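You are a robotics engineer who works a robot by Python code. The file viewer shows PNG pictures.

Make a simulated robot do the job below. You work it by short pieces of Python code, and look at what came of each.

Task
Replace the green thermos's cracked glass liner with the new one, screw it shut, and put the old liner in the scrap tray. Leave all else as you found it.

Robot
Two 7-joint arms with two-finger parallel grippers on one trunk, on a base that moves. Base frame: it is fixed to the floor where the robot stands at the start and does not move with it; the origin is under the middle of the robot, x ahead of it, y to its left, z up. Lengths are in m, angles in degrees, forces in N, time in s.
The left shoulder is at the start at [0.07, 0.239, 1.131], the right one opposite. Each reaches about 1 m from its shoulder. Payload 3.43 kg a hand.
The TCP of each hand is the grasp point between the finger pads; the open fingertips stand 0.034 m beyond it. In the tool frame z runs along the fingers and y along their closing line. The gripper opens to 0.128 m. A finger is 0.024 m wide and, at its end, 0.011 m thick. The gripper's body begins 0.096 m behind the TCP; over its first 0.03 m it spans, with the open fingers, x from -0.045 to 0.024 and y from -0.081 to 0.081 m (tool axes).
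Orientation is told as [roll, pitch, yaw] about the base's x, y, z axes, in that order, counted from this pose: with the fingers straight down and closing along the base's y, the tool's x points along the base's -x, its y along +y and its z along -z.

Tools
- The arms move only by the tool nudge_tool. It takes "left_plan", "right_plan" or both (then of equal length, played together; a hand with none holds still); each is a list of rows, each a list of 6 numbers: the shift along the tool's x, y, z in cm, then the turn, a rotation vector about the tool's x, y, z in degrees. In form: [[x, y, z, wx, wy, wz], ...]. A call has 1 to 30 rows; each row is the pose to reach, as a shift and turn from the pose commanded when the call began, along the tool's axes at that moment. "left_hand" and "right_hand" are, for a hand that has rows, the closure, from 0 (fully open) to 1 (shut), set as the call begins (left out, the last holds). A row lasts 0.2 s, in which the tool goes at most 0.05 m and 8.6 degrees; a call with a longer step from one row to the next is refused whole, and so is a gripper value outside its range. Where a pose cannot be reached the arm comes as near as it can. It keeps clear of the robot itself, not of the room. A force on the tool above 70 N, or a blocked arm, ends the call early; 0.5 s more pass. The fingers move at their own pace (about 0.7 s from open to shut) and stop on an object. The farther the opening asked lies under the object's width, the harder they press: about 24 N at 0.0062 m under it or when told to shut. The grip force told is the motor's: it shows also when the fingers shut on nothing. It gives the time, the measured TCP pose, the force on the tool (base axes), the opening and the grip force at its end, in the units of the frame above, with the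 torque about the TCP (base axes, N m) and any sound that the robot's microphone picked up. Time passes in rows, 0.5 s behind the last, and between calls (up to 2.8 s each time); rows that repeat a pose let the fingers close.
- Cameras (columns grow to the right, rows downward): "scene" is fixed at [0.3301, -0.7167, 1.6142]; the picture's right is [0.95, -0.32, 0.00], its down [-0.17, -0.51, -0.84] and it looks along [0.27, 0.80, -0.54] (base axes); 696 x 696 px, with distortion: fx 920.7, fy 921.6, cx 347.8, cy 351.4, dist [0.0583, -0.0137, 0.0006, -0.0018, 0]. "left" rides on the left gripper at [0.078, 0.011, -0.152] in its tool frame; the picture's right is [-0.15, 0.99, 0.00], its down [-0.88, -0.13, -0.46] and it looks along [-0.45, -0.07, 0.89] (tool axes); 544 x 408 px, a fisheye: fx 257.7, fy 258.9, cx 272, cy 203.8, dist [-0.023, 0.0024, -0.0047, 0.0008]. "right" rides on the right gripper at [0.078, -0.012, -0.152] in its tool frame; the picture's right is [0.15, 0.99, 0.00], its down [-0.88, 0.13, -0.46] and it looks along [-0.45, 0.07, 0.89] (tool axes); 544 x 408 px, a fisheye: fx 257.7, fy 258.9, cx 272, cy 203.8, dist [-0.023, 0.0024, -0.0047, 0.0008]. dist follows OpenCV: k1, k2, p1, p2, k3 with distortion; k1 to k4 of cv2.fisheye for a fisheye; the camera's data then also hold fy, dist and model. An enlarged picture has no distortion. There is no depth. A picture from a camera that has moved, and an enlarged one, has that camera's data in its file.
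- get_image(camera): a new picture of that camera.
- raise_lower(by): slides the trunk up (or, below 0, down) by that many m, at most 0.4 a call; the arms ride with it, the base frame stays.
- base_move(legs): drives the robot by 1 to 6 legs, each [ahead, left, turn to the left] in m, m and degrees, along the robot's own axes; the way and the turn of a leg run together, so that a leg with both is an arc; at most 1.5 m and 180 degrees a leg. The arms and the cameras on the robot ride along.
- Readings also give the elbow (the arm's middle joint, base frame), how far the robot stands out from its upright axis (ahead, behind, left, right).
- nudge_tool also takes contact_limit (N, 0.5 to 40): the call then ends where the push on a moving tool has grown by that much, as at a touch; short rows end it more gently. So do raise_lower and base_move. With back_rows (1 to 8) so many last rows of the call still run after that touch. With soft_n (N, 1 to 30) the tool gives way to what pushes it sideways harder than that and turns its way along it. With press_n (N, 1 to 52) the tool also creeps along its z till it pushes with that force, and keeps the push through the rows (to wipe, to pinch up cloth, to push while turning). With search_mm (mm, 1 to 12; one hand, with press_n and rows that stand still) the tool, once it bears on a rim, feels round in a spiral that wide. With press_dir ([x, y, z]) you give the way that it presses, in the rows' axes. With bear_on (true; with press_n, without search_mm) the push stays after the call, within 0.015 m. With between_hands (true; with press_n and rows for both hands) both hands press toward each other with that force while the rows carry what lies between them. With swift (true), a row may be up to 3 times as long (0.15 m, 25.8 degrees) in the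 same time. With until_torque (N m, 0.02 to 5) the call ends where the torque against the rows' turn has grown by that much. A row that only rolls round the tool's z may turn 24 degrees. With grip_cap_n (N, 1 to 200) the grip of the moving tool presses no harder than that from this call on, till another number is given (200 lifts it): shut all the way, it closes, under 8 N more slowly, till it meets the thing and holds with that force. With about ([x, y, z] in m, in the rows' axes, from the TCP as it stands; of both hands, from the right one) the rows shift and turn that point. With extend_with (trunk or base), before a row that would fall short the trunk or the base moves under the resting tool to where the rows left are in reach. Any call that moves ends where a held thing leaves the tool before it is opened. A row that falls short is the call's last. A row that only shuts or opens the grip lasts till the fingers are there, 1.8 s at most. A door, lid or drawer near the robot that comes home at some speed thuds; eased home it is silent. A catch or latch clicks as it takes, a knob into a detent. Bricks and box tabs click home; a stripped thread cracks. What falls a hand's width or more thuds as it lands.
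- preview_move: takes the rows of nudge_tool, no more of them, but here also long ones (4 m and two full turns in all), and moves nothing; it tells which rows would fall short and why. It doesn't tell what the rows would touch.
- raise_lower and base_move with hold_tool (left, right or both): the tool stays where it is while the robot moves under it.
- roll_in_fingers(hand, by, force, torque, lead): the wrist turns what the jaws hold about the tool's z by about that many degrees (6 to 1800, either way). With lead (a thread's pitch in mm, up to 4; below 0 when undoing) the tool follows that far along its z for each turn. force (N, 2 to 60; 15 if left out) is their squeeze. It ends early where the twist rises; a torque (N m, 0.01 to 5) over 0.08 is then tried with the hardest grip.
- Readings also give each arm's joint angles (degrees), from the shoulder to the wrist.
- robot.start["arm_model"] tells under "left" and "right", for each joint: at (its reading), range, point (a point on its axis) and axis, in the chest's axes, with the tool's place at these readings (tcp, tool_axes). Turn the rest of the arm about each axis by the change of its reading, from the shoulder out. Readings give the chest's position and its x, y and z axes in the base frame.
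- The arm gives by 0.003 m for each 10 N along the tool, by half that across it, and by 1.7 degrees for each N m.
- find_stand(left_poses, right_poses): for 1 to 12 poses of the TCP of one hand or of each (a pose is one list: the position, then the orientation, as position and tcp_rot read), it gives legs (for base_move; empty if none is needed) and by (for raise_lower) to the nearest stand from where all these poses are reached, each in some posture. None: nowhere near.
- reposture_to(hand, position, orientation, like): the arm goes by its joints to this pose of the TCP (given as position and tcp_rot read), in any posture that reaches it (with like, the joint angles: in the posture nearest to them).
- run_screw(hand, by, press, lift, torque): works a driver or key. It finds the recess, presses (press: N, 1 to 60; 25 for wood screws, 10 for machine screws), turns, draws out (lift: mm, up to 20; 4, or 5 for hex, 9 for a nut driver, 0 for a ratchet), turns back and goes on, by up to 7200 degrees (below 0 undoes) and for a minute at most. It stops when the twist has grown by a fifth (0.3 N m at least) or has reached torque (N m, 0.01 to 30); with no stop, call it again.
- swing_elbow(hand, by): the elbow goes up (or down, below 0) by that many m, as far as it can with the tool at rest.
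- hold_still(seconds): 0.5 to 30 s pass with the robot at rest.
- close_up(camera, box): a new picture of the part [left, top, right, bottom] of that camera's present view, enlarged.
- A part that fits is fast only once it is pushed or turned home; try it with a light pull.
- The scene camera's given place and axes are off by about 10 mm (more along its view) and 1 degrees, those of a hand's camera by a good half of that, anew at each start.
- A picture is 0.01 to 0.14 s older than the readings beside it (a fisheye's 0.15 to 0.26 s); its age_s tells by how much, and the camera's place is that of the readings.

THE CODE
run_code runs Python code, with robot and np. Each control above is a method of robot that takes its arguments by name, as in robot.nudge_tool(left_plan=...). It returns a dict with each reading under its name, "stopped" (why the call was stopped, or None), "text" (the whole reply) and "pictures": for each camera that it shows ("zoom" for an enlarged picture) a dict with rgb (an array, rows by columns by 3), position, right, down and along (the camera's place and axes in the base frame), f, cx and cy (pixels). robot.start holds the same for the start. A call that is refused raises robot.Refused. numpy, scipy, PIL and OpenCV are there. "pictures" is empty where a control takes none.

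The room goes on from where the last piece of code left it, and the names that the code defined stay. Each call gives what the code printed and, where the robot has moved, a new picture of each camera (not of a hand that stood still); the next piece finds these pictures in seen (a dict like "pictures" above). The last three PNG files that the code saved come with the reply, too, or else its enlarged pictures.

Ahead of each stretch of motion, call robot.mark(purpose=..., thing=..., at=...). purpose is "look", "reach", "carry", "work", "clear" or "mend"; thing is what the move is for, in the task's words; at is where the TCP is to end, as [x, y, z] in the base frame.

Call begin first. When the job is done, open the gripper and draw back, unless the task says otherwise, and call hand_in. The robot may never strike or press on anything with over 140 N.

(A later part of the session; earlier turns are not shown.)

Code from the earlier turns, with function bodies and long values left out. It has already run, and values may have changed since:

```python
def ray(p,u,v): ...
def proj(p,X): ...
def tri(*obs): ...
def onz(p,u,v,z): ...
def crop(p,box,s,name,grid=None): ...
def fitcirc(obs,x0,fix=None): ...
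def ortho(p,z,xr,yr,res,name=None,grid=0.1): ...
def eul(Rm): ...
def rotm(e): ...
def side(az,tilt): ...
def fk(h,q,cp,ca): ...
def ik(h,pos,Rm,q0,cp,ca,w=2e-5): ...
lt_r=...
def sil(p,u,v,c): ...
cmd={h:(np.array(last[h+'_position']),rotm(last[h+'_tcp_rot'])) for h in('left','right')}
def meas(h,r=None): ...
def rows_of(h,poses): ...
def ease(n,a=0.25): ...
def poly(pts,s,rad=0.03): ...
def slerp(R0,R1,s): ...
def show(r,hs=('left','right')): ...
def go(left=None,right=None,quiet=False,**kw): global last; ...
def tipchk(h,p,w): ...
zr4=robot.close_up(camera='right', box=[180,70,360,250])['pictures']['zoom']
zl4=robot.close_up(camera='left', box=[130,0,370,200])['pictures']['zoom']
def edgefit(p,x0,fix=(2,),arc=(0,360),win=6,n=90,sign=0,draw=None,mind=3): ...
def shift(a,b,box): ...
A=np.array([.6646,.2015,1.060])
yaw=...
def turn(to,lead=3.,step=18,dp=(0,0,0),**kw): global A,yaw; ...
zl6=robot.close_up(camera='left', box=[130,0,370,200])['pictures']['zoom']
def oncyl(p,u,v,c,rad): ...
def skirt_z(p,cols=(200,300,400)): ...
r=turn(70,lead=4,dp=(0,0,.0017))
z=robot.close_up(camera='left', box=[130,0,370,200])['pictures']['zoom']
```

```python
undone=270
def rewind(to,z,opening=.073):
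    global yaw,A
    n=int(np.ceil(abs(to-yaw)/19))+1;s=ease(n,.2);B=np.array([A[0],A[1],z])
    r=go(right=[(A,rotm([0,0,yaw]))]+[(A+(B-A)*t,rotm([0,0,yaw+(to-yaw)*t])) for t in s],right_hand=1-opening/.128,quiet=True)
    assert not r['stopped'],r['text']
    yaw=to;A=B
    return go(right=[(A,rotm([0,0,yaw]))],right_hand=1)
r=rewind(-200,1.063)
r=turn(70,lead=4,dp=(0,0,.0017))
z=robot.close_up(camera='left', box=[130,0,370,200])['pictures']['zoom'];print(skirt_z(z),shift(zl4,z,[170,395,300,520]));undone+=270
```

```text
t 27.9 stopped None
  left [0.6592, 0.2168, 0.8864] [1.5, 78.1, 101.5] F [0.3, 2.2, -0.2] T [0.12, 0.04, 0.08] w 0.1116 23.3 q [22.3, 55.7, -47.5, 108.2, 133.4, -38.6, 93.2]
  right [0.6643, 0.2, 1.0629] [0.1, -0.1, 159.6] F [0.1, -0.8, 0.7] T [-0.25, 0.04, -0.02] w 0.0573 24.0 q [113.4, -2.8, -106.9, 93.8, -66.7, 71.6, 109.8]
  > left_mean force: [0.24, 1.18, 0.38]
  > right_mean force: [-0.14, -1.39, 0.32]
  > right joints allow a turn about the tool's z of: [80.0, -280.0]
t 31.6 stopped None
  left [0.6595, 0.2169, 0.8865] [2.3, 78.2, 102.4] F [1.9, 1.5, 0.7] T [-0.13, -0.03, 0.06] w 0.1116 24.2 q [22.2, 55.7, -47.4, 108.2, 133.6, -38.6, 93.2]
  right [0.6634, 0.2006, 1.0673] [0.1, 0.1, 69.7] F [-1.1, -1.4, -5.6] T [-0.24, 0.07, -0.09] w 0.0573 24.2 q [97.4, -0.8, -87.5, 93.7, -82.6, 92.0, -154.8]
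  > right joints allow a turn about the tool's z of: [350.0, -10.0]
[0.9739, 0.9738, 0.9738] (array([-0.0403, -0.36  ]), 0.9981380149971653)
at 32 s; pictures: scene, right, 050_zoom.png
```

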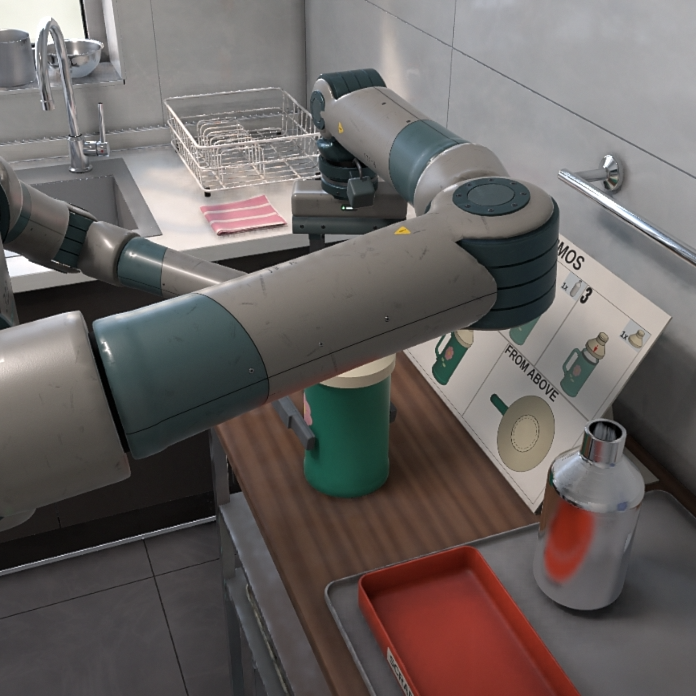

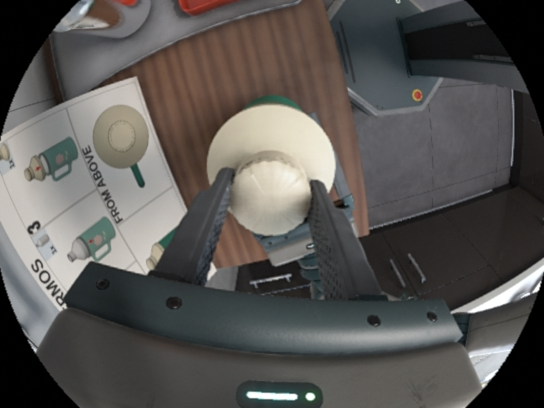

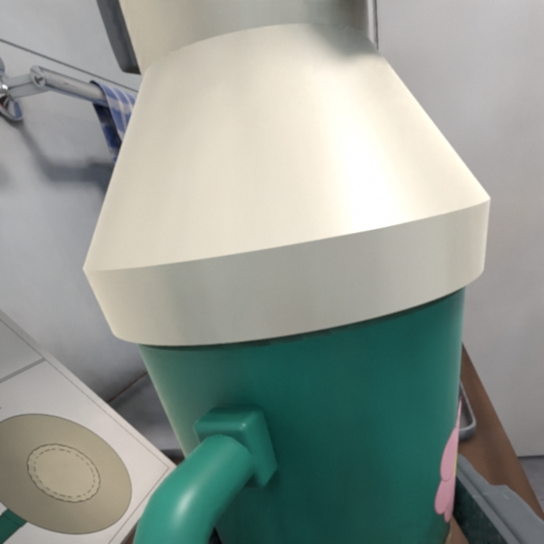

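```python
r=rewind(-200,1.066)
r=turn(0,lead=4,dp=(0,0,.0017));undone+=200
z=robot.close_up(camera='left', box=[130,0,370,200])['pictures']['zoom'];print(skirt_z(z))
if r['right_contact_force'][2]<-3.5:
    r=turn(70,lead=4);undone+=70
    z=robot.close_up(camera='left', box=[130,0,370,200])['pictures']['zoom'];print(skirt_z(z))
print(undone,A)
```

```text
t 37.5 stopped None
  left [0.6592, 0.217, 0.8865] [1.6, 78.1, 101.6] F [0.4, 2.0, 0.3] T [0.01, -0.05, -0.06] w 0.1116 23.5 q [22.3, 55.8, -47.4, 108.2, 133.5, -38.6, 93.2]
  right [0.6647, 0.2003, 1.0674] [-0.1, -0.2, 159.7] F [-1.6, -1.0, 1.7] T [-0.05, -0.02, 0.06] w 0.0573 24.0 q [113.1, -2.6, -106.0, 93.7, -67.1, 72.6, 110.0]
  > left_mean force: [0.2, 1.14, -0.01]
  > right_mean force: [-0.49, -0.97, 0.17]
  > right joints allow a turn about the tool's z of: [80.0, -280.0]
t 40.6 stopped None
  left [0.6593, 0.2167, 0.8864] [1.3, 78.0, 101.4] F [2.2, 0.6, 0.1] T [0.05, -0.04, -0.01] w 0.1116 24.2 q [22.3, 55.7, -47.6, 108.2, 133.4, -38.6, 93.3]
  right [0.6638, 0.2001, 1.0702] [-0.1, 0.3, -0.3] F [-1.5, -2.3, -0.3] T [-0.07, 0.07, 0.02] w 0.0573 23.9 q [99.8, -0.8, -89.8, 93.4, -80.2, 89.4, -85.4]
  > right joints allow a turn about the tool's z of: [280.0, -80.0]
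[0.9779, 0.9779, 0.9779]
740 [0.6646 0.2015 1.0699]
at 41 s; pictures: scene, right, 055_zoom.png
```

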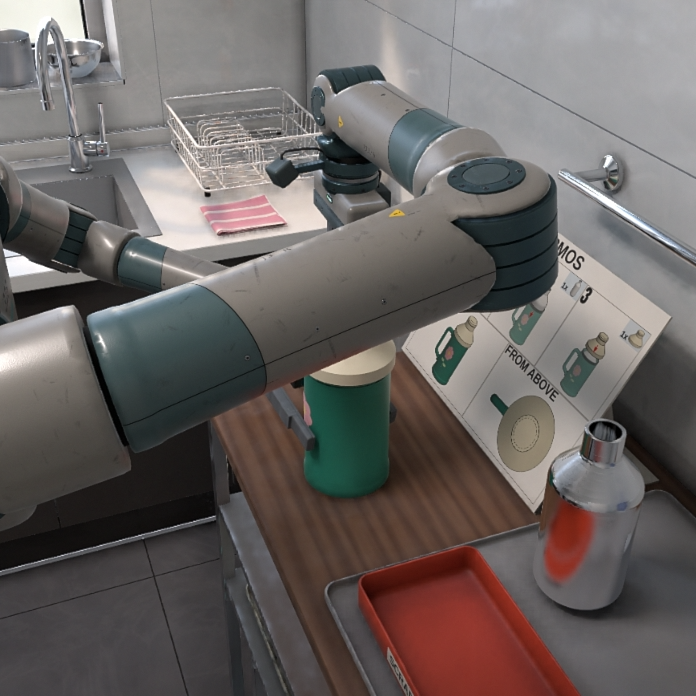

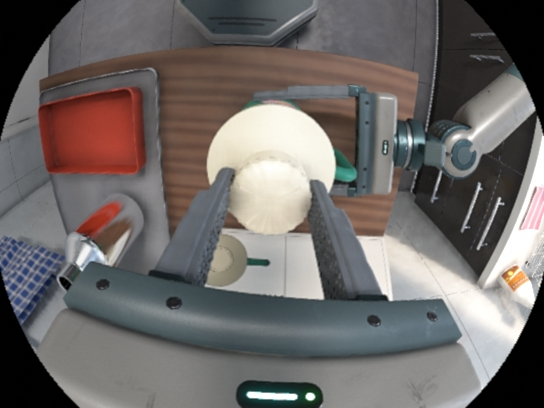

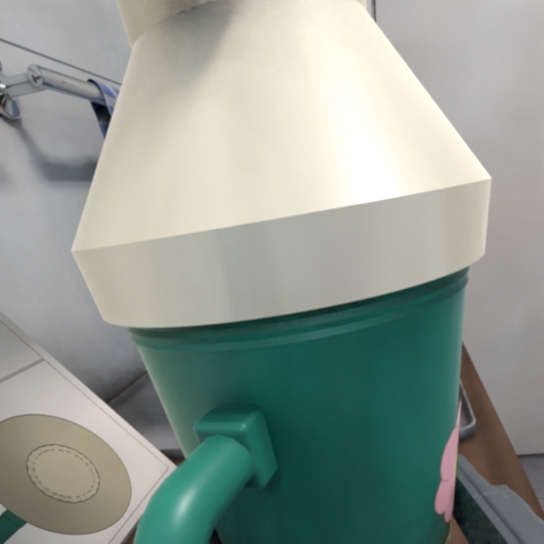

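```python
Afree=A.copy()
D=np.array([.775,.088])
robot.mark(purpose='carry',thing="thermos's top",at=[*D,0.89])
R0=rotm([0,0,0])
r=go(right=[(A+[0,-.0003,d],R0) for d in(.005,.01,.015,.02)],contact_limit=5)
if not r['stopped']:
    s=ease(4,.3)
    r=go(right=[(p,R0) for p in poly([cmd['right'][0],[A[0],A[1]-.0003,1.165]],s)])
    print(robot.get_image(camera='left')['text'][:60])
    z=robot.close_up(camera='left', box=[110,0,390,200])['pictures']['zoom']
```

```text
t 42.0 stopped None
  left [0.6593, 0.2166, 0.8864] [1.2, 78.0, 101.3] F [1.2, -0.1, -0.1] T [0.16, -0.08, 0.08] w 0.1116 23.4 q [22.4, 55.7, -47.6, 108.2, 133.3, -38.5, 93.3]
  right [0.6643, 0.2019, 1.0909] [0.1, 0.0, -0.5] F [0.1, 0.5, -0.2] T [0.02, 0.02, 0.02] w 0.0573 23.6 q [101.2, -0.8, -88.4, 92.9, -78.8, 90.7, -85.5]
  > right joints allow a turn about the tool's z of: [290.0, -80.0]
t 43.3 stopped None
  left [0.6592, 0.2166, 0.8864] [1.3, 77.9, 101.2] F [0.1, 1.0, 0.5] T [0.02, -0.08, -0.01] w 0.1116 23.7 q [22.4, 55.7, -47.6, 108.2, 133.3, -38.5, 93.3]
  right [0.6635, 0.2012, 1.1651] [0.1, 0.0, -0.5] F [-0.3, -0.7, -1.4] T [-0.01, -0.02, 0.02] w 0.0573 23.8 q [106.6, -1.3, -83.7, 89.0, -73.5, 95.8, -87.4]
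  > right joints allow a turn about the tool's z of: [290.0, -80.0]
taken
at 43 s; pictures: scene, right, 060_zoom.png
```

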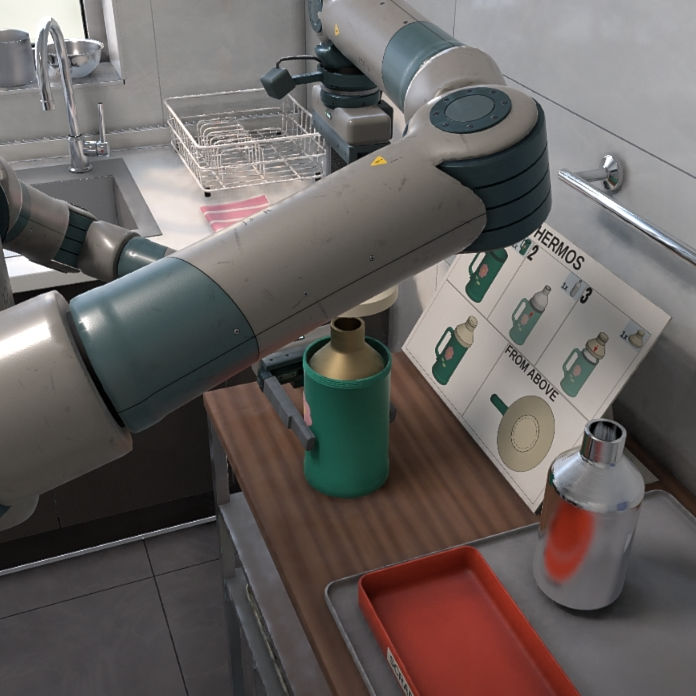

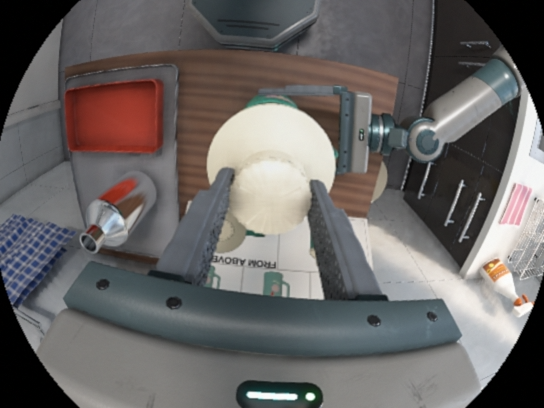

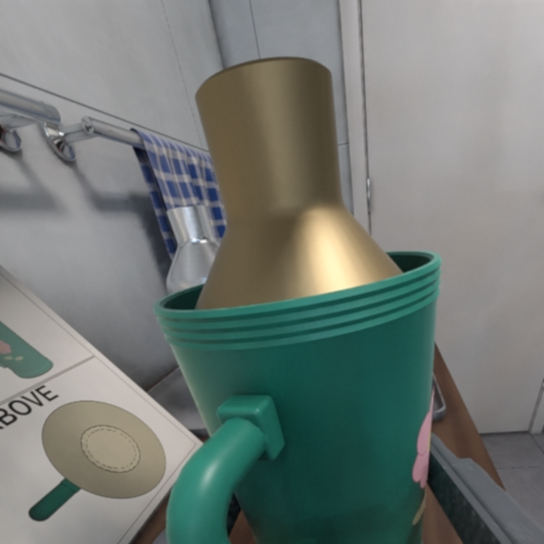

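```python
zl7=z
zs7=robot.close_up(camera='scene', box=[240,285,460,505])['pictures']['zoom']
C=np.array([.6642,.2005])
print('neck',[sil(zl7,*q,C) for q in[(196,97),(331,75),(226,215),(342,200),(156,310),(440,262)]],oncyl(zl7,270,58,C,.021),oncyl(zl7,310,297,C,.056))
s=ease(12,.25)
r=go(right=[(p,R0) for p in poly([cmd['right'][0],[*D,1.16],[*D,.905]],s,.03)])
if not r['stopped']:
    r=go(right=[(np.array([*D,.905-d]),R0) for d in np.arange(.003,.028,.003)],contact_limit=2.5)
```

```text
neck [(0.0202, 1.0287), (-0.0205, 1.0282), (0.0206, 1.002), (-0.0205, 1.0004), (0.0542, 0.9799), (-0.0541, 0.9789)] [0.6562 0.2199 1.0285] [0.648  0.2541 0.9808]
t 46.1 stopped None
  left [0.6592, 0.2166, 0.8864] [1.3, 77.9, 101.3] F [-0.3, 1.0, 0.6] T [-0.09, -0.07, -0.01] w 0.1116 23.4 q [22.3, 55.8, -47.5, 108.3, 133.4, -38.5, 93.3]
  right [0.7751, 0.0893, 0.9047] [0.0, 0.0, -0.5] F [-0.4, -0.4, -0.6] T [-0.02, 0.0, 0.01] w 0.0573 24.0 q [85.0, 10.9, -96.7, 85.9, -94.4, 81.9, -103.8]
  > right joints allow a turn about the tool's z of: [290.0, -60.0]
t 48.0 stopped stopped in row 7 (right hand): the force on the tool changed by as much as was asked; the commanded pose now lies on the row's line, as far along as the tool got
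  left [0.6591, 0.2166, 0.8863] [1.1, 78.0, 101.1] F [-0.8, -0.2, -0.2] T [0.07, -0.06, -0.02] w 0.1116 24.4 q [22.3, 55.8, -47.5, 108.3, 133.4, -38.6, 93.2]
  right [0.7741, 0.0879, 0.8898] [0.0, -0.1, -0.4] F [0.0, 1.6, -0.1] T [-0.04, -0.01, 0.0] w 0.0573 24.4 q [83.9, 10.9, -97.4, 85.6, -95.5, 80.9, -104.0]
  > right joints allow a turn about the tool's z of: [280.0, -60.0]
  > stopped in row 7 (right hand): the force on the tool changed by as much as was asked; the commanded pose now lies on the row's line, as far along as the tool got
at 48 s; pictures: scene, right, 062_zoom.png
```

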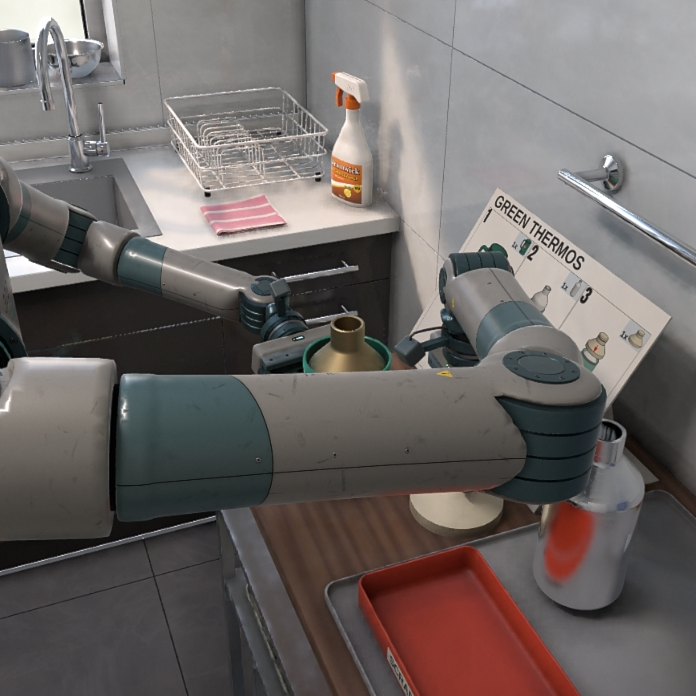

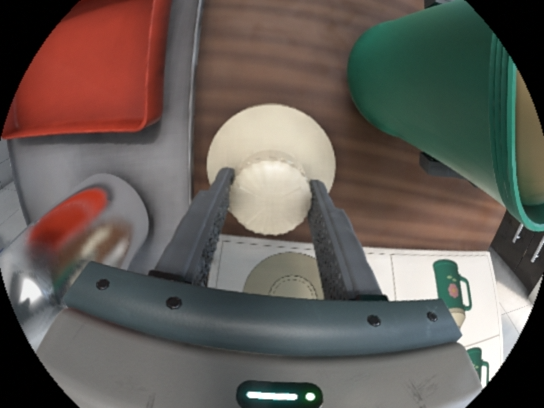

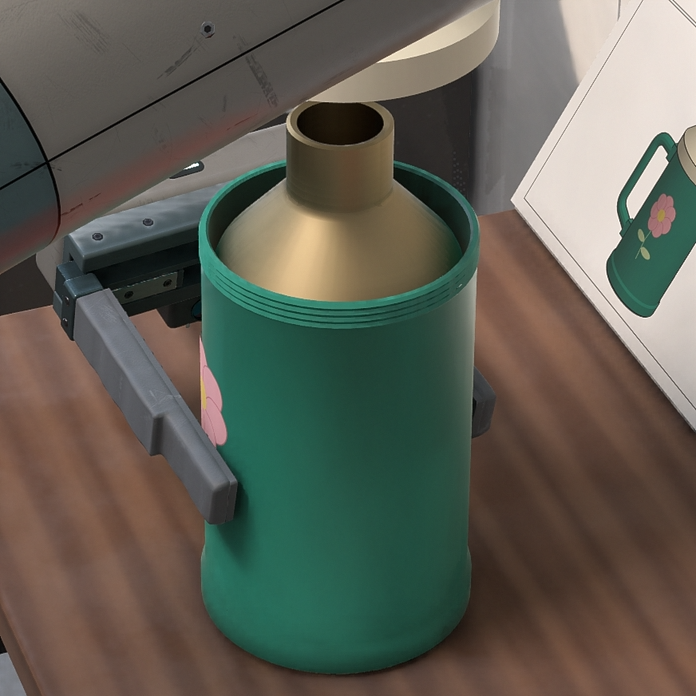

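```python
Ptop=np.array([*D,.8895]);cmd['right']=(Ptop.copy(),R0)
zr8=robot.close_up(camera='right', box=[180,70,360,250])['pictures']['zoom']
robot.mark(purpose='clear',thing="thermos's top",at=[*D,1.1])
r=go(right=[cmd['right']],right_hand=1-.076/.128,quiet=True)
robot.mark(purpose='reach',thing="old liner",at=[.6645,.201,1.04])
s=ease(12,.25)
r=go(right=[(p,R0) for p in poly([cmd['right'][0],[*D,1.10],[.6646,.2008,1.09]],s,.035)])
zr9=robot.close_up(camera='right', box=[180,70,360,250])['pictures']['zoom']
print(edgefit(zr9,[.6642,.2005,1.031,.0208],win=8,draw='a.png'),edgefit(zr9,[.6642,.2005,.983,.0555],win=8,draw='b.png'))
```

```text
t 51.5 stopped None
  left [0.6592, 0.2165, 0.8863] [1.1, 78.0, 101.2] F [-0.8, 0.3, 0.5] T [0.03, -0.14, 0.09] w 0.1116 24.3 q [22.3, 55.7, -47.6, 108.2, 133.4, -38.6, 93.2]
  right [0.6626, 0.1988, 1.0917] [-0.1, 0.1, -0.5] F [-0.7, 0.7, 1.6] T [-0.01, 0.04, -0.02] w 0.0759 0.0 q [100.2, -0.7, -87.2, 93.3, -79.8, 92.0, -85.0]
  > right joints allow a turn about the tool's z of: [290.0, -80.0]
(array([0.6658, 0.2005, 1.031 , 0.0214]), 6e-05, 90) (array([0.6649, 0.2008, 0.983 , 0.0564]), 0.00011, 65)
at 52 s; pictures: scene, right, a.png, b.png
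```

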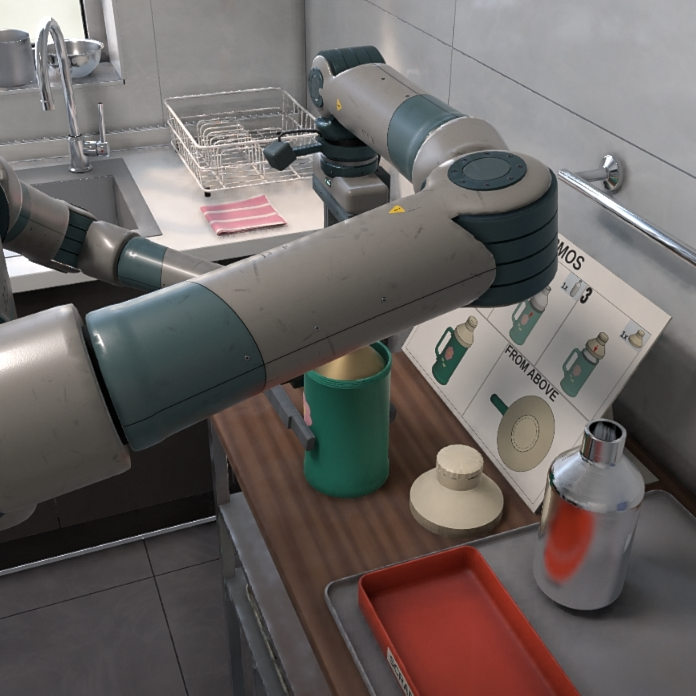

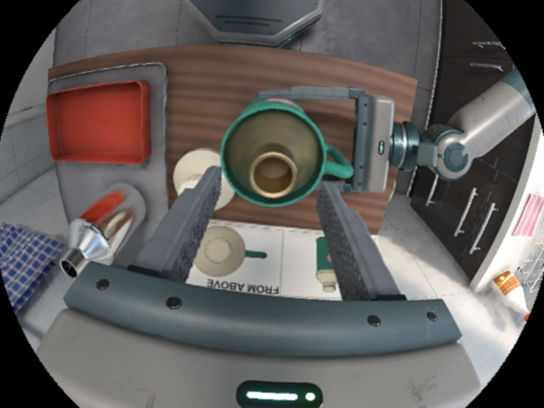

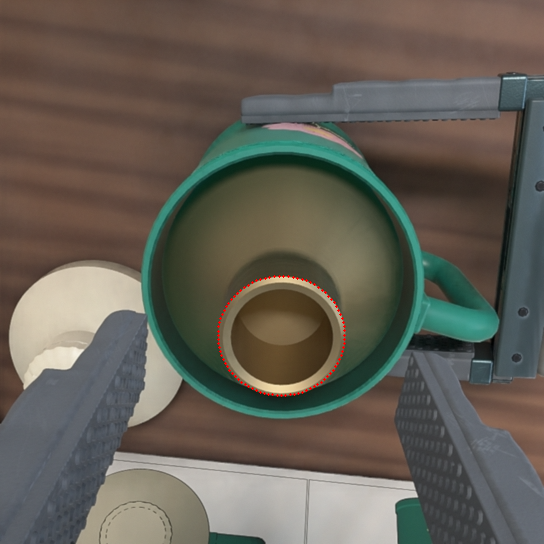

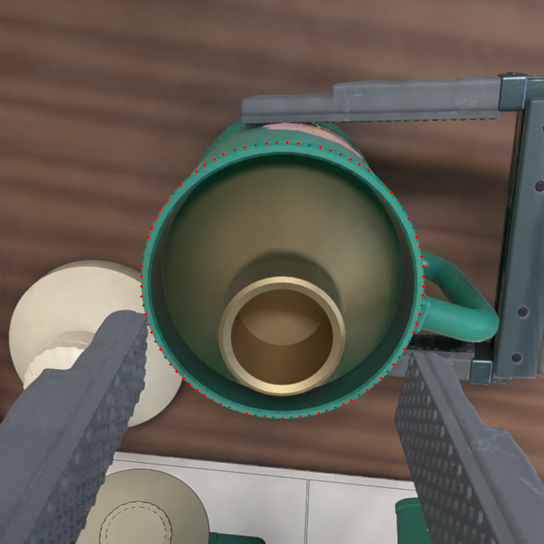

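```python
cmd['right']=(np.array([.6630,.1992,1.091]),R0)
N=np.array([.6648,.2008,1.040])
r=go(right=[(p,R0) for p in poly([cmd['right'][0],N],ease(4,.3))],right_hand=1-.062/.128)
r=go(right=[(N,R0)],right_hand=1,grip_cap_n=13)
zr10=robot.close_up(camera='right', box=[180,70,360,250])['pictures']['zoom']
print(edgefit(zr10,[.665,.2005,1.031,.0212],win=8),edgefit(zr10,[.6645,.2005,.983,.056],win=8))
robot.mark(purpose='carry',thing="old liner",at=[.672,-.15,1.04])
if .035<r['right_grip_width']<.046:
    r=go(right=[(N+[0,0,d],R0) for d in(.004,.008,.012,.016,.02)],contact_limit=8)
zl10=robot.close_up(camera='left', box=[110,0,390,200])['pictures']['zoom']
```

```text
t 52.7 stopped None
  left [0.6592, 0.2165, 0.8863] [1.1, 78.0, 101.2] F [0.4, -0.4, -0.1] T [0.0, -0.05, 0.02] w 0.1116 23.9 q [22.3, 55.7, -47.5, 108.2, 133.4, -38.6, 93.2]
  right [0.6651, 0.2032, 1.0394] [0.3, 0.1, -0.4] F [-0.5, 0.1, -0.1] T [0.07, 0.0, -0.02] w 0.0622 0.0 q [96.1, -0.8, -90.3, 94.2, -84.2, 88.7, -84.6]
  > right joints allow a turn about the tool's z of: [260.0, -80.0]
t 54.1 stopped None
  left [0.6591, 0.2165, 0.8863] [1.1, 78.0, 101.2] F [0.9, 0.8, -0.3] T [0.03, 0.01, -0.06] w 0.1116 23.5 q [22.3, 55.7, -47.5, 108.2, 133.4, -38.6, 93.2]
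  right [0.6648, 0.2034, 1.038] [0.0, 0.2, -0.4] F [0.0, -0.9, 0.1] T [-0.05, 0.01, -0.03] w 0.0413 12.2 q [96.1, -1.0, -90.5, 93.7, -84.0, 88.9, -84.8]
  > left_mean force: [0.17, 0.21, 0.14]
  > right_mean force: [-0.03, -0.39, -0.02]
  > right joints allow a turn about the tool's z of: [260.0, -80.0]
(array([0.6665, 0.2003, 1.031 , 0.0195]), 0.00033, 89) (array([0.6644, 0.1985, 0.983 , 0.0552]), 0.00072, 72)
t 55.8 stopped None
  left [0.6592, 0.2165, 0.8863] [1.1, 78.0, 101.2] F [0.2, 0.6, -0.3] T [0.01, -0.05, 0.0] w 0.1116 24.1 q [22.3, 55.7, -47.6, 108.2, 133.3, -38.5, 93.2]
  right [0.6647, 0.2024, 1.0594] [0.1, 0.2, -0.4] F [0.0, -0.2, -2.0] T [0.01, -0.02, 0.0] w 0.0411 11.3 q [97.6, -0.9, -89.0, 93.4, -82.4, 90.2, -85.0]
  > right joints allow a turn about the tool's z of: [280.0, -80.0]
at 56 s; pictures: scene, right, 073_zoom.png, 075_zoom.png
```

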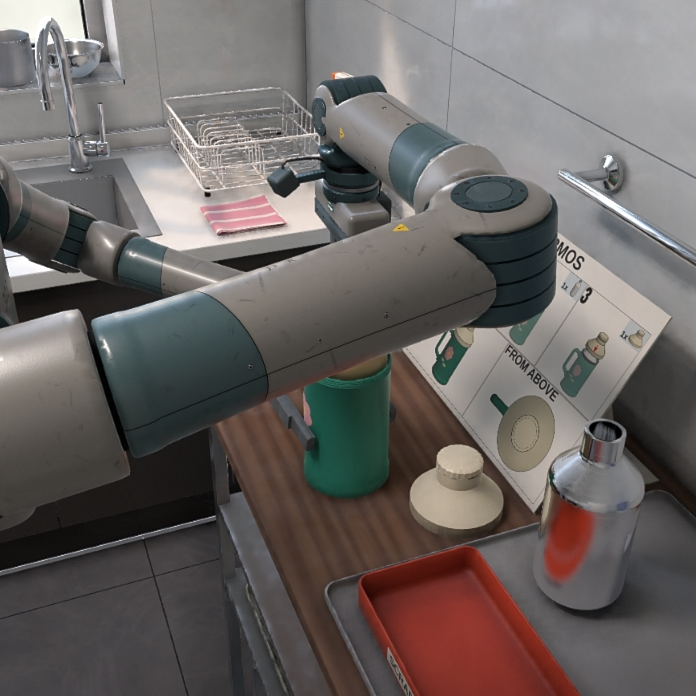

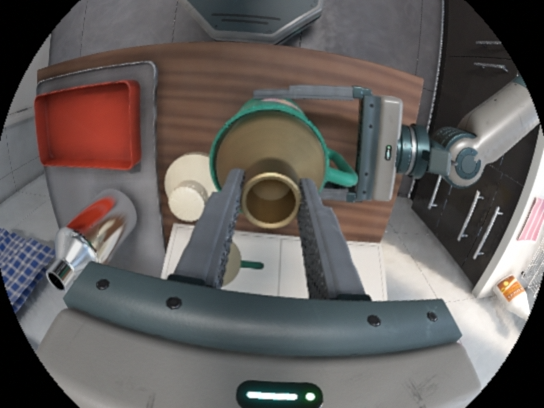

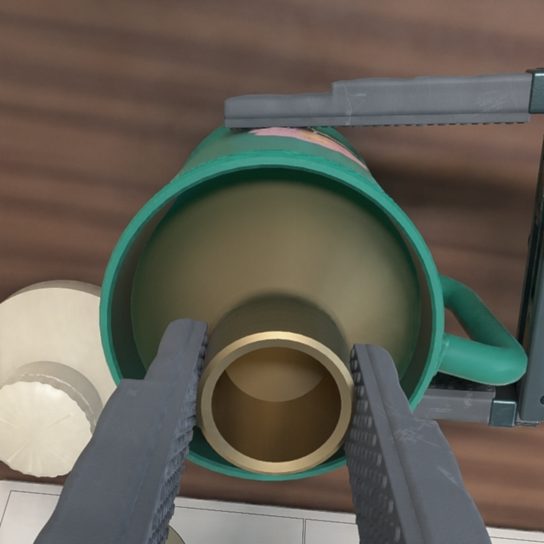

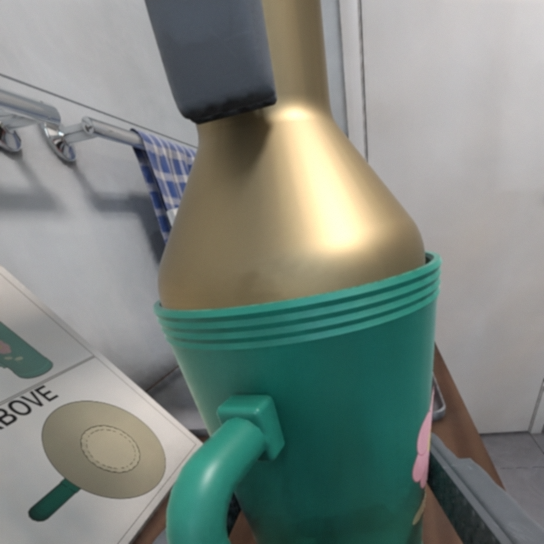

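```python
s=ease(12,.25)
r=go(right=[(p,R0) for p in poly([cmd['right'][0],[.6648,.2000,1.24]],s)])
zl11=robot.close_up(camera='left', box=[110,0,390,200])['pictures']['zoom']
zs11=robot.close_up(camera='scene', box=[240,285,460,505])['pictures']['zoom']
zr11=robot.close_up(camera='right', box=[180,70,360,250])['pictures']['zoom']
```

```text
t 58.7 stopped None
  left [0.6592, 0.2165, 0.8863] [1.1, 78.0, 101.2] F [0.5, -0.6, -0.3] T [0.03, -0.09, 0.02] w 0.1116 24.2 q [22.3, 55.7, -47.6, 108.2, 133.4, -38.6, 93.2]
  right [0.6674, 0.1994, 1.239] [0.1, 0.2, -0.5] F [-0.7, 0.2, -3.5] T [0.0, -0.03, 0.05] w 0.0411 11.7 q [113.7, -1.9, -82.3, 82.6, -67.1, 99.1, -91.4]
  > right joints allow a turn about the tool's z of: [300.0, -80.0]
at 59 s; pictures: scene, right, 078_zoom.png, 079_zoom.png, 080_zoom.png
```

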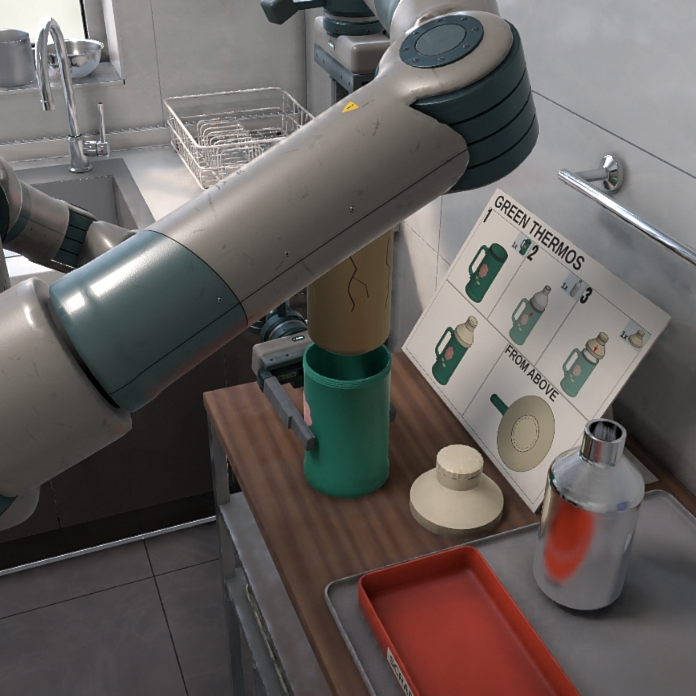

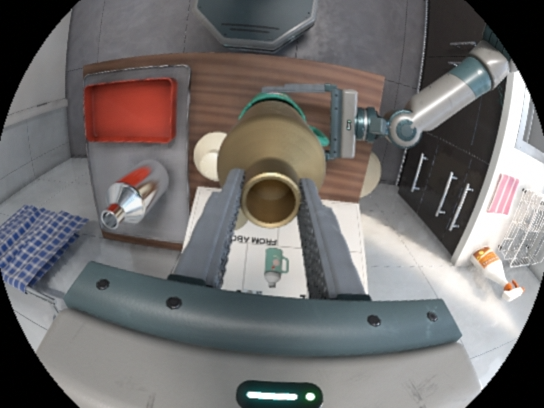

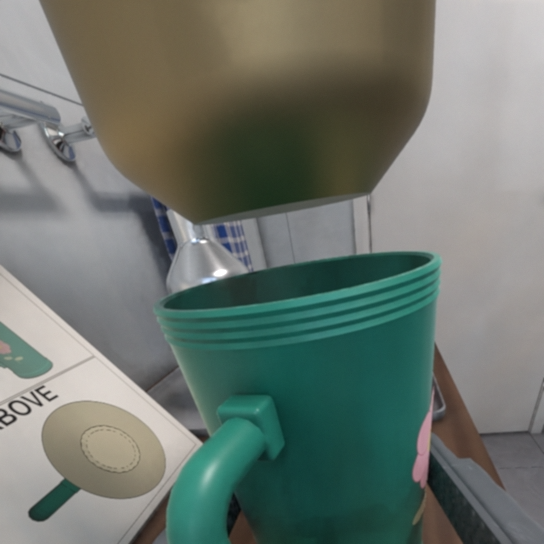

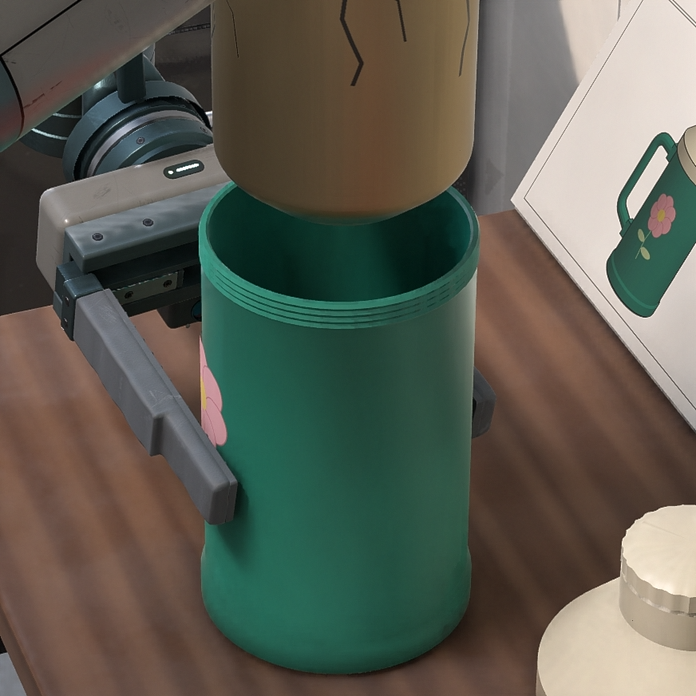

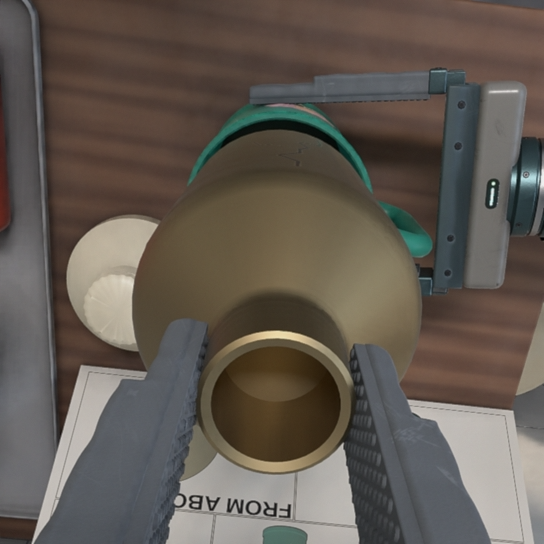

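```python
print('liner bottom',[sil(zl11,*q,C) for q in[(192,224),(372,192),(105,158),(428,100),(45,10),(436,10)]])
T=np.array([.673,-.155])
s=ease(17,.22)
r=go(right=[(p,R0) for p in poly([cmd['right'][0],[*T,1.24],[*T,1.058]],s,.12)])
if not r['stopped']:
    r=go(right=[(np.array([*T,1.058-d]),R0) for d in np.arange(.0025,.031,.0025)],contact_limit=3)
```

```text
liner bottom [(0.0325, 1.001), (-0.031, 1.0009), (0.0502, 1.0176), (-0.0481, 1.0176), (0.0498, 1.0422), (-0.0493, 1.0323)]
t 63.0 stopped None
  left [0.6613, 0.216, 0.8857] [1.3, 78.0, 101.2] F [-0.6, -0.6, -0.2] T [0.03, -0.07, -0.02] w 0.1116 23.9 q [22.2, 55.7, -47.4, 108.1, 133.6, -38.7, 93.0]
  right [0.6739, -0.1546, 1.057] [0.3, -0.1, -0.4] F [-0.1, -0.3, -3.3] T [-0.01, -0.02, -0.02] w 0.0411 11.8 q [98.7, 47.3, -91.1, 120.9, -82.2, 91.2, -105.9]
  > right joints allow a turn about the tool's z of: [280.0, -60.0]
t 65.2 stopped stopped in row 9 (right hand): the force on the tool changed by as much as was asked; the commanded pose now lies on the row's line, as far along as the tool got
  left [0.6613, 0.2161, 0.8858] [1.3, 78.0, 101.3] F [0.1, -0.5, -0.5] T [0.01, -0.09, 0.01] w 0.1116 24.0 q [22.2, 55.7, -47.4, 108.1, 133.6, -38.7, 93.0]
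  right [0.6731, -0.1549, 1.0405] [0.3, -0.1, -0.4] F [0.3, 0.8, -2.9] T [0.01, 0.0, -0.02] w 0.0411 12.1 q [97.1, 47.3, -91.5, 121.3, -84.1, 90.3, -105.6]
  > right joints allow a turn about the tool's z of: [280.0, -60.0]
  > stopped in row 9 (right hand): the force on the tool changed by as much as was asked; the commanded pose now lies on the row's line, as far along as the tool got
at 65 s; pictures: scene, right
```

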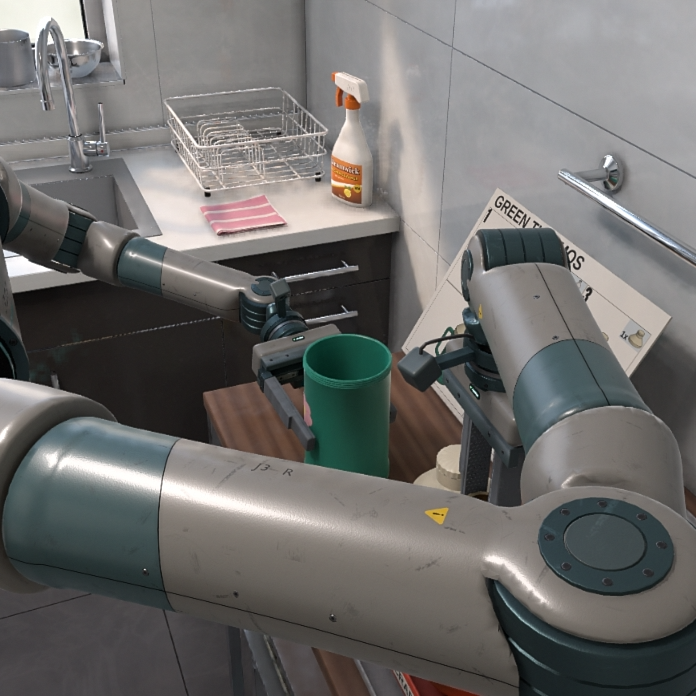

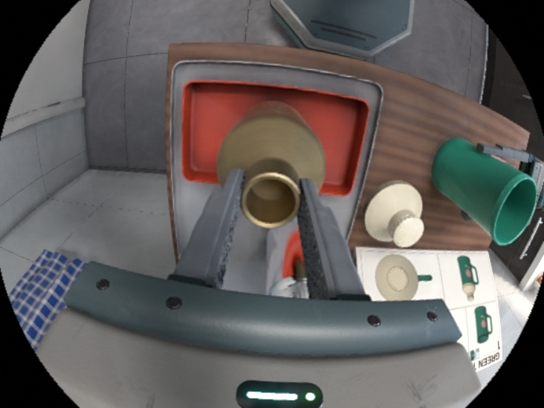

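```python
p=cmd['right'][0];cmd['right']=(p,R0)
r=go(right=[(p-[0,0,.001],R0)])
robot.mark(purpose='clear',thing="old liner",at=[*T,1.1])
r=go(right=[cmd['right']],right_hand=1-.07/.128,quiet=True)
robot.mark(purpose='reach',thing="new liner",at=[.848,-.087,1.04])
s=ease(9,.25)
r=go(right=[(p,R0) for p in poly([cmd['right'][0],[*T,1.10],[.847,-.087,1.09]],s,.025)])
zr12=robot.close_up(camera='right', box=[180,70,360,250])['pictures']['zoom']
print(edgefit(zr12,[.848,-.087,1.031,.0212],win=12,draw='a.png'))
```

```text
t 65.7 stopped None
  left [0.6613, 0.2161, 0.8858] [1.3, 78.0, 101.3] F [0.2, 0.4, 0.0] T [-0.02, -0.07, 0.02] w 0.1116 23.6 q [22.2, 55.7, -47.4, 108.1, 133.6, -38.7, 93.0]
  right [0.6741, -0.1555, 1.0417] [0.2, 0.0, -0.4] F [-0.2, -0.4, -1.4] T [-0.01, 0.01, -0.02] w 0.0411 11.8 q [97.1, 47.2, -91.5, 121.2, -84.1, 90.3, -105.6]
  > right joints allow a turn about the tool's z of: [280.0, -60.0]
t 68.5 stopped None
  left [0.6614, 0.2164, 0.8858] [1.3, 78.0, 101.2] F [-0.1, -0.6, 0.8] T [0.04, -0.04, -0.03] w 0.1116 23.9 q [22.2, 55.8, -47.4, 108.2, 133.5, -38.7, 93.1]
  right [0.8464, -0.0882, 1.0899] [0.1, 0.3, -0.5] F [0.6, -0.2, 0.3] T [-0.02, -0.04, -0.01] w 0.0701 0.1 q [98.7, 27.2, -89.8, 81.9, -82.7, 95.1, -124.5]
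  > right joints allow a turn about the tool's z of: [300.0, -40.0]
(array([ 0.8519, -0.0861,  1.031 ,  0.0204]), 0.00102, 82)
at 68 s; pictures: scene, right, a.png
```

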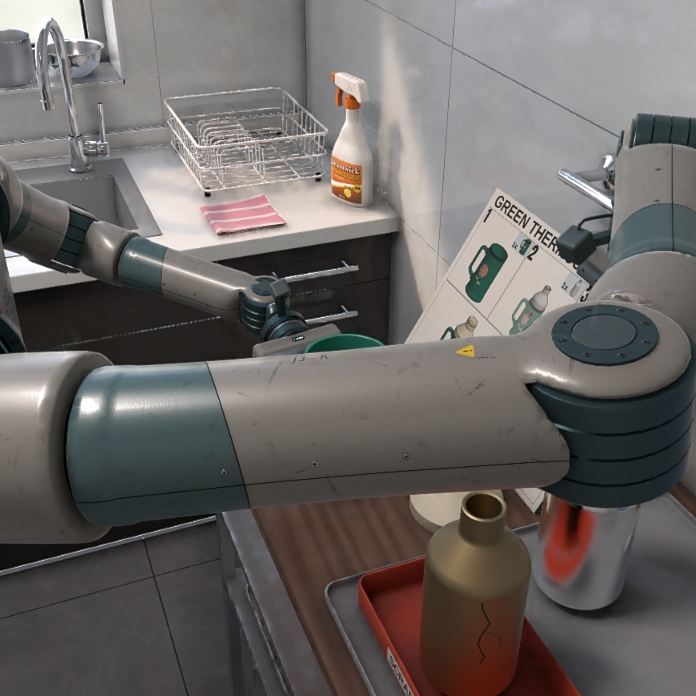

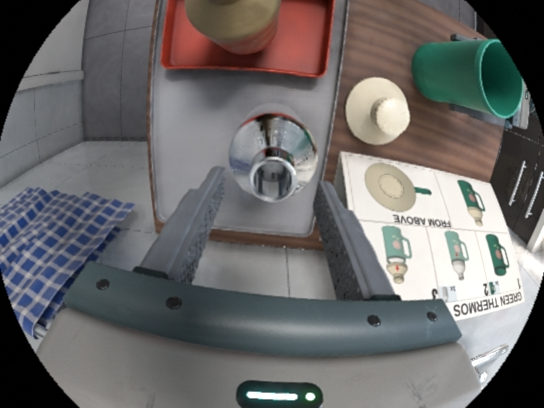

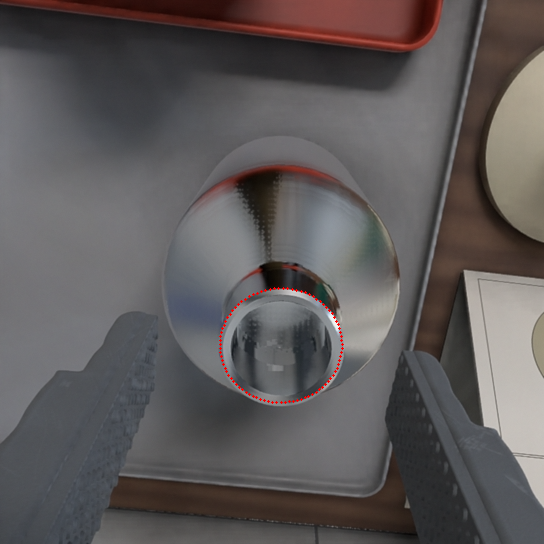

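```python
pts=[(220,347),(236,307),(281,289),(326,306),(343,347),(325,389),(281,406),(238,389)]
for z in(1.029,1.031,1.033): print(fitcirc([(zr12,pts)],[.85,-.087,z,.021],{2:z}))
print(fitcirc([(zr12,pts),lt_r],[.85,-.087,1.03,.021]))
print(fitcirc([(zr12,[(162,283),(180,222),(225,180),(281,165),(340,181),(383,222),(400,283),(383,340),(180,345)])],[.85,-.087,.965,.05],{2:.962}))
crop(zr12,(190,260,370,430),4,'a.png',20)
```

```text
(array([ 0.8533, -0.0857,  1.029 ,  0.0211]), 0.0001726805549862313)
(array([ 0.8525, -0.0858,  1.031 ,  0.0209]), 0.0001710406636758374)
(array([ 0.8518, -0.086 ,  1.033 ,  0.0207]), 0.00016940077236543138)
(array([ 0.8547, -0.0874,  1.0233,  0.0217]), 0.0013811896291498647)
(array([ 0.8532, -0.0855,  0.962 ,  0.0508]), 0.00021149307050778596)
at 68 s; pictures: a.png
```

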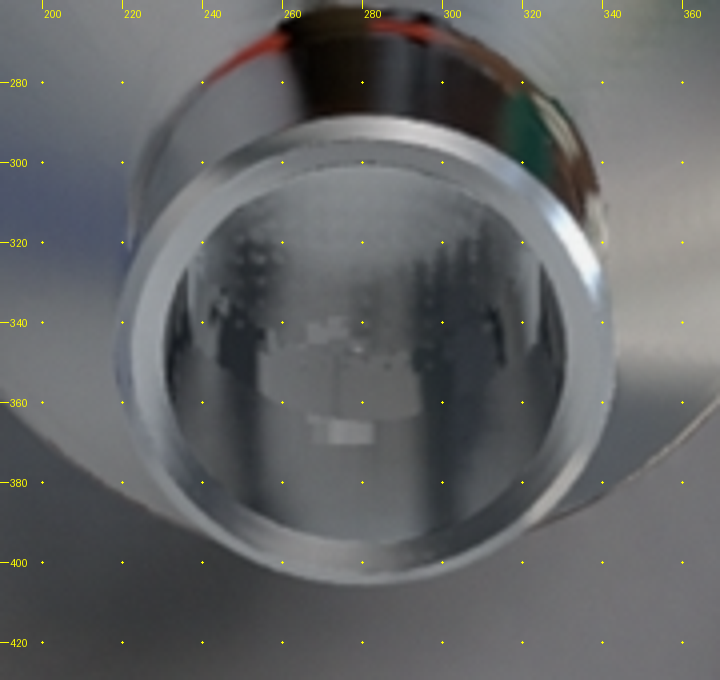

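```python
N2=cmd['right'][0]+[.0052,.0022,-.050]
r=go(right=[(p,R0) for p in poly([cmd['right'][0],N2+[0,0,.03],N2],ease(4,.3),.008)],right_hand=1-.06/.128)
r=go(right=[(N2,R0)],right_hand=1,grip_cap_n=14)
zr13=robot.close_up(camera='right', box=[180,70,360,250])['pictures']['zoom']
robot.mark(purpose='carry',thing="new liner",at=[.6645,.2005,1.04])
if .038<r['right_grip_width']<.045 and np.linalg.norm(r['right_contact_force'])<5:
    s=ease(18,.22)
    r=go(right=[(p,R0) for p in poly([N2,[N2[0],N2[1],1.245],[.6645,.2005,1.238]],s,.12)])
zl14=robot.close_up(camera='left', box=[110,0,390,200])['pictures']['zoom']
zs14=robot.close_up(camera='scene', box=[240,285,460,505])['pictures']['zoom']
zr14=robot.close_up(camera='right', box=[180,70,360,250])['pictures']['zoom']
```

```text
t 69.8 stopped None
  left [0.6612, 0.2165, 0.8857] [1.2, 78.1, 101.2] F [0.3, 0.1, 0.3] T [-0.01, -0.07, -0.01] w 0.1116 24.5 q [22.2, 55.8, -47.4, 108.2, 133.5, -38.7, 93.1]
  right [0.8527, -0.0827, 1.0408] [0.1, 0.1, -0.5] F [0.7, 0.3, 0.3] T [0.0, -0.02, 0.01] w 0.0595 0.1 q [94.9, 26.7, -91.1, 81.6, -85.9, 91.6, -124.6]
  > right joints allow a turn about the tool's z of: [300.0, -40.0]
t 71.1 stopped None
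  left [0.6613, 0.2165, 0.8858] [1.3, 78.1, 101.3] F [0.2, -0.3, -0.1] T [0.07, -0.08, 0.0] w 0.1116 24.0 q [22.1, 55.7, -47.4, 108.1, 133.5, -38.7, 92.9]
  right [0.8532, -0.0829, 1.041] [0.1, 0.2, -0.5] F [-0.2, 0.3, 0.3] T [0.04, 0.01, 0.04] w 0.042 12.2 q [95.0, 26.6, -91.5, 81.4, -85.6, 91.3, -124.8]
  > left_mean force: [0.04, 0.04, 0.05]
  > right_mean force: [-0.05, -0.29, 0.24]
  > right joints allow a turn about the tool's z of: [300.0, -40.0]
t 75.5 stopped None
  left [0.6605, 0.2159, 0.8859] [1.3, 78.1, 101.2] F [-0.4, -0.2, -0.2] T [0.04, -0.02, 0.01] w 0.1116 24.9 q [22.4, 55.7, -47.6, 108.3, 133.4, -38.5, 93.3]
  right [0.6657, 0.1997, 1.2387] [0.4, 0.1, -0.4] F [-0.1, 0.7, -3.4] T [-0.03, -0.01, 0.0] w 0.0417 14.5 q [116.7, -1.4, -86.1, 82.9, -63.9, 95.5, -92.9]
  > right joints allow a turn about the tool's z of: [270.0, -80.0]
at 76 s; pictures: scene, right, 094_zoom.png, 095_zoom.png, 096_zoom.png
```

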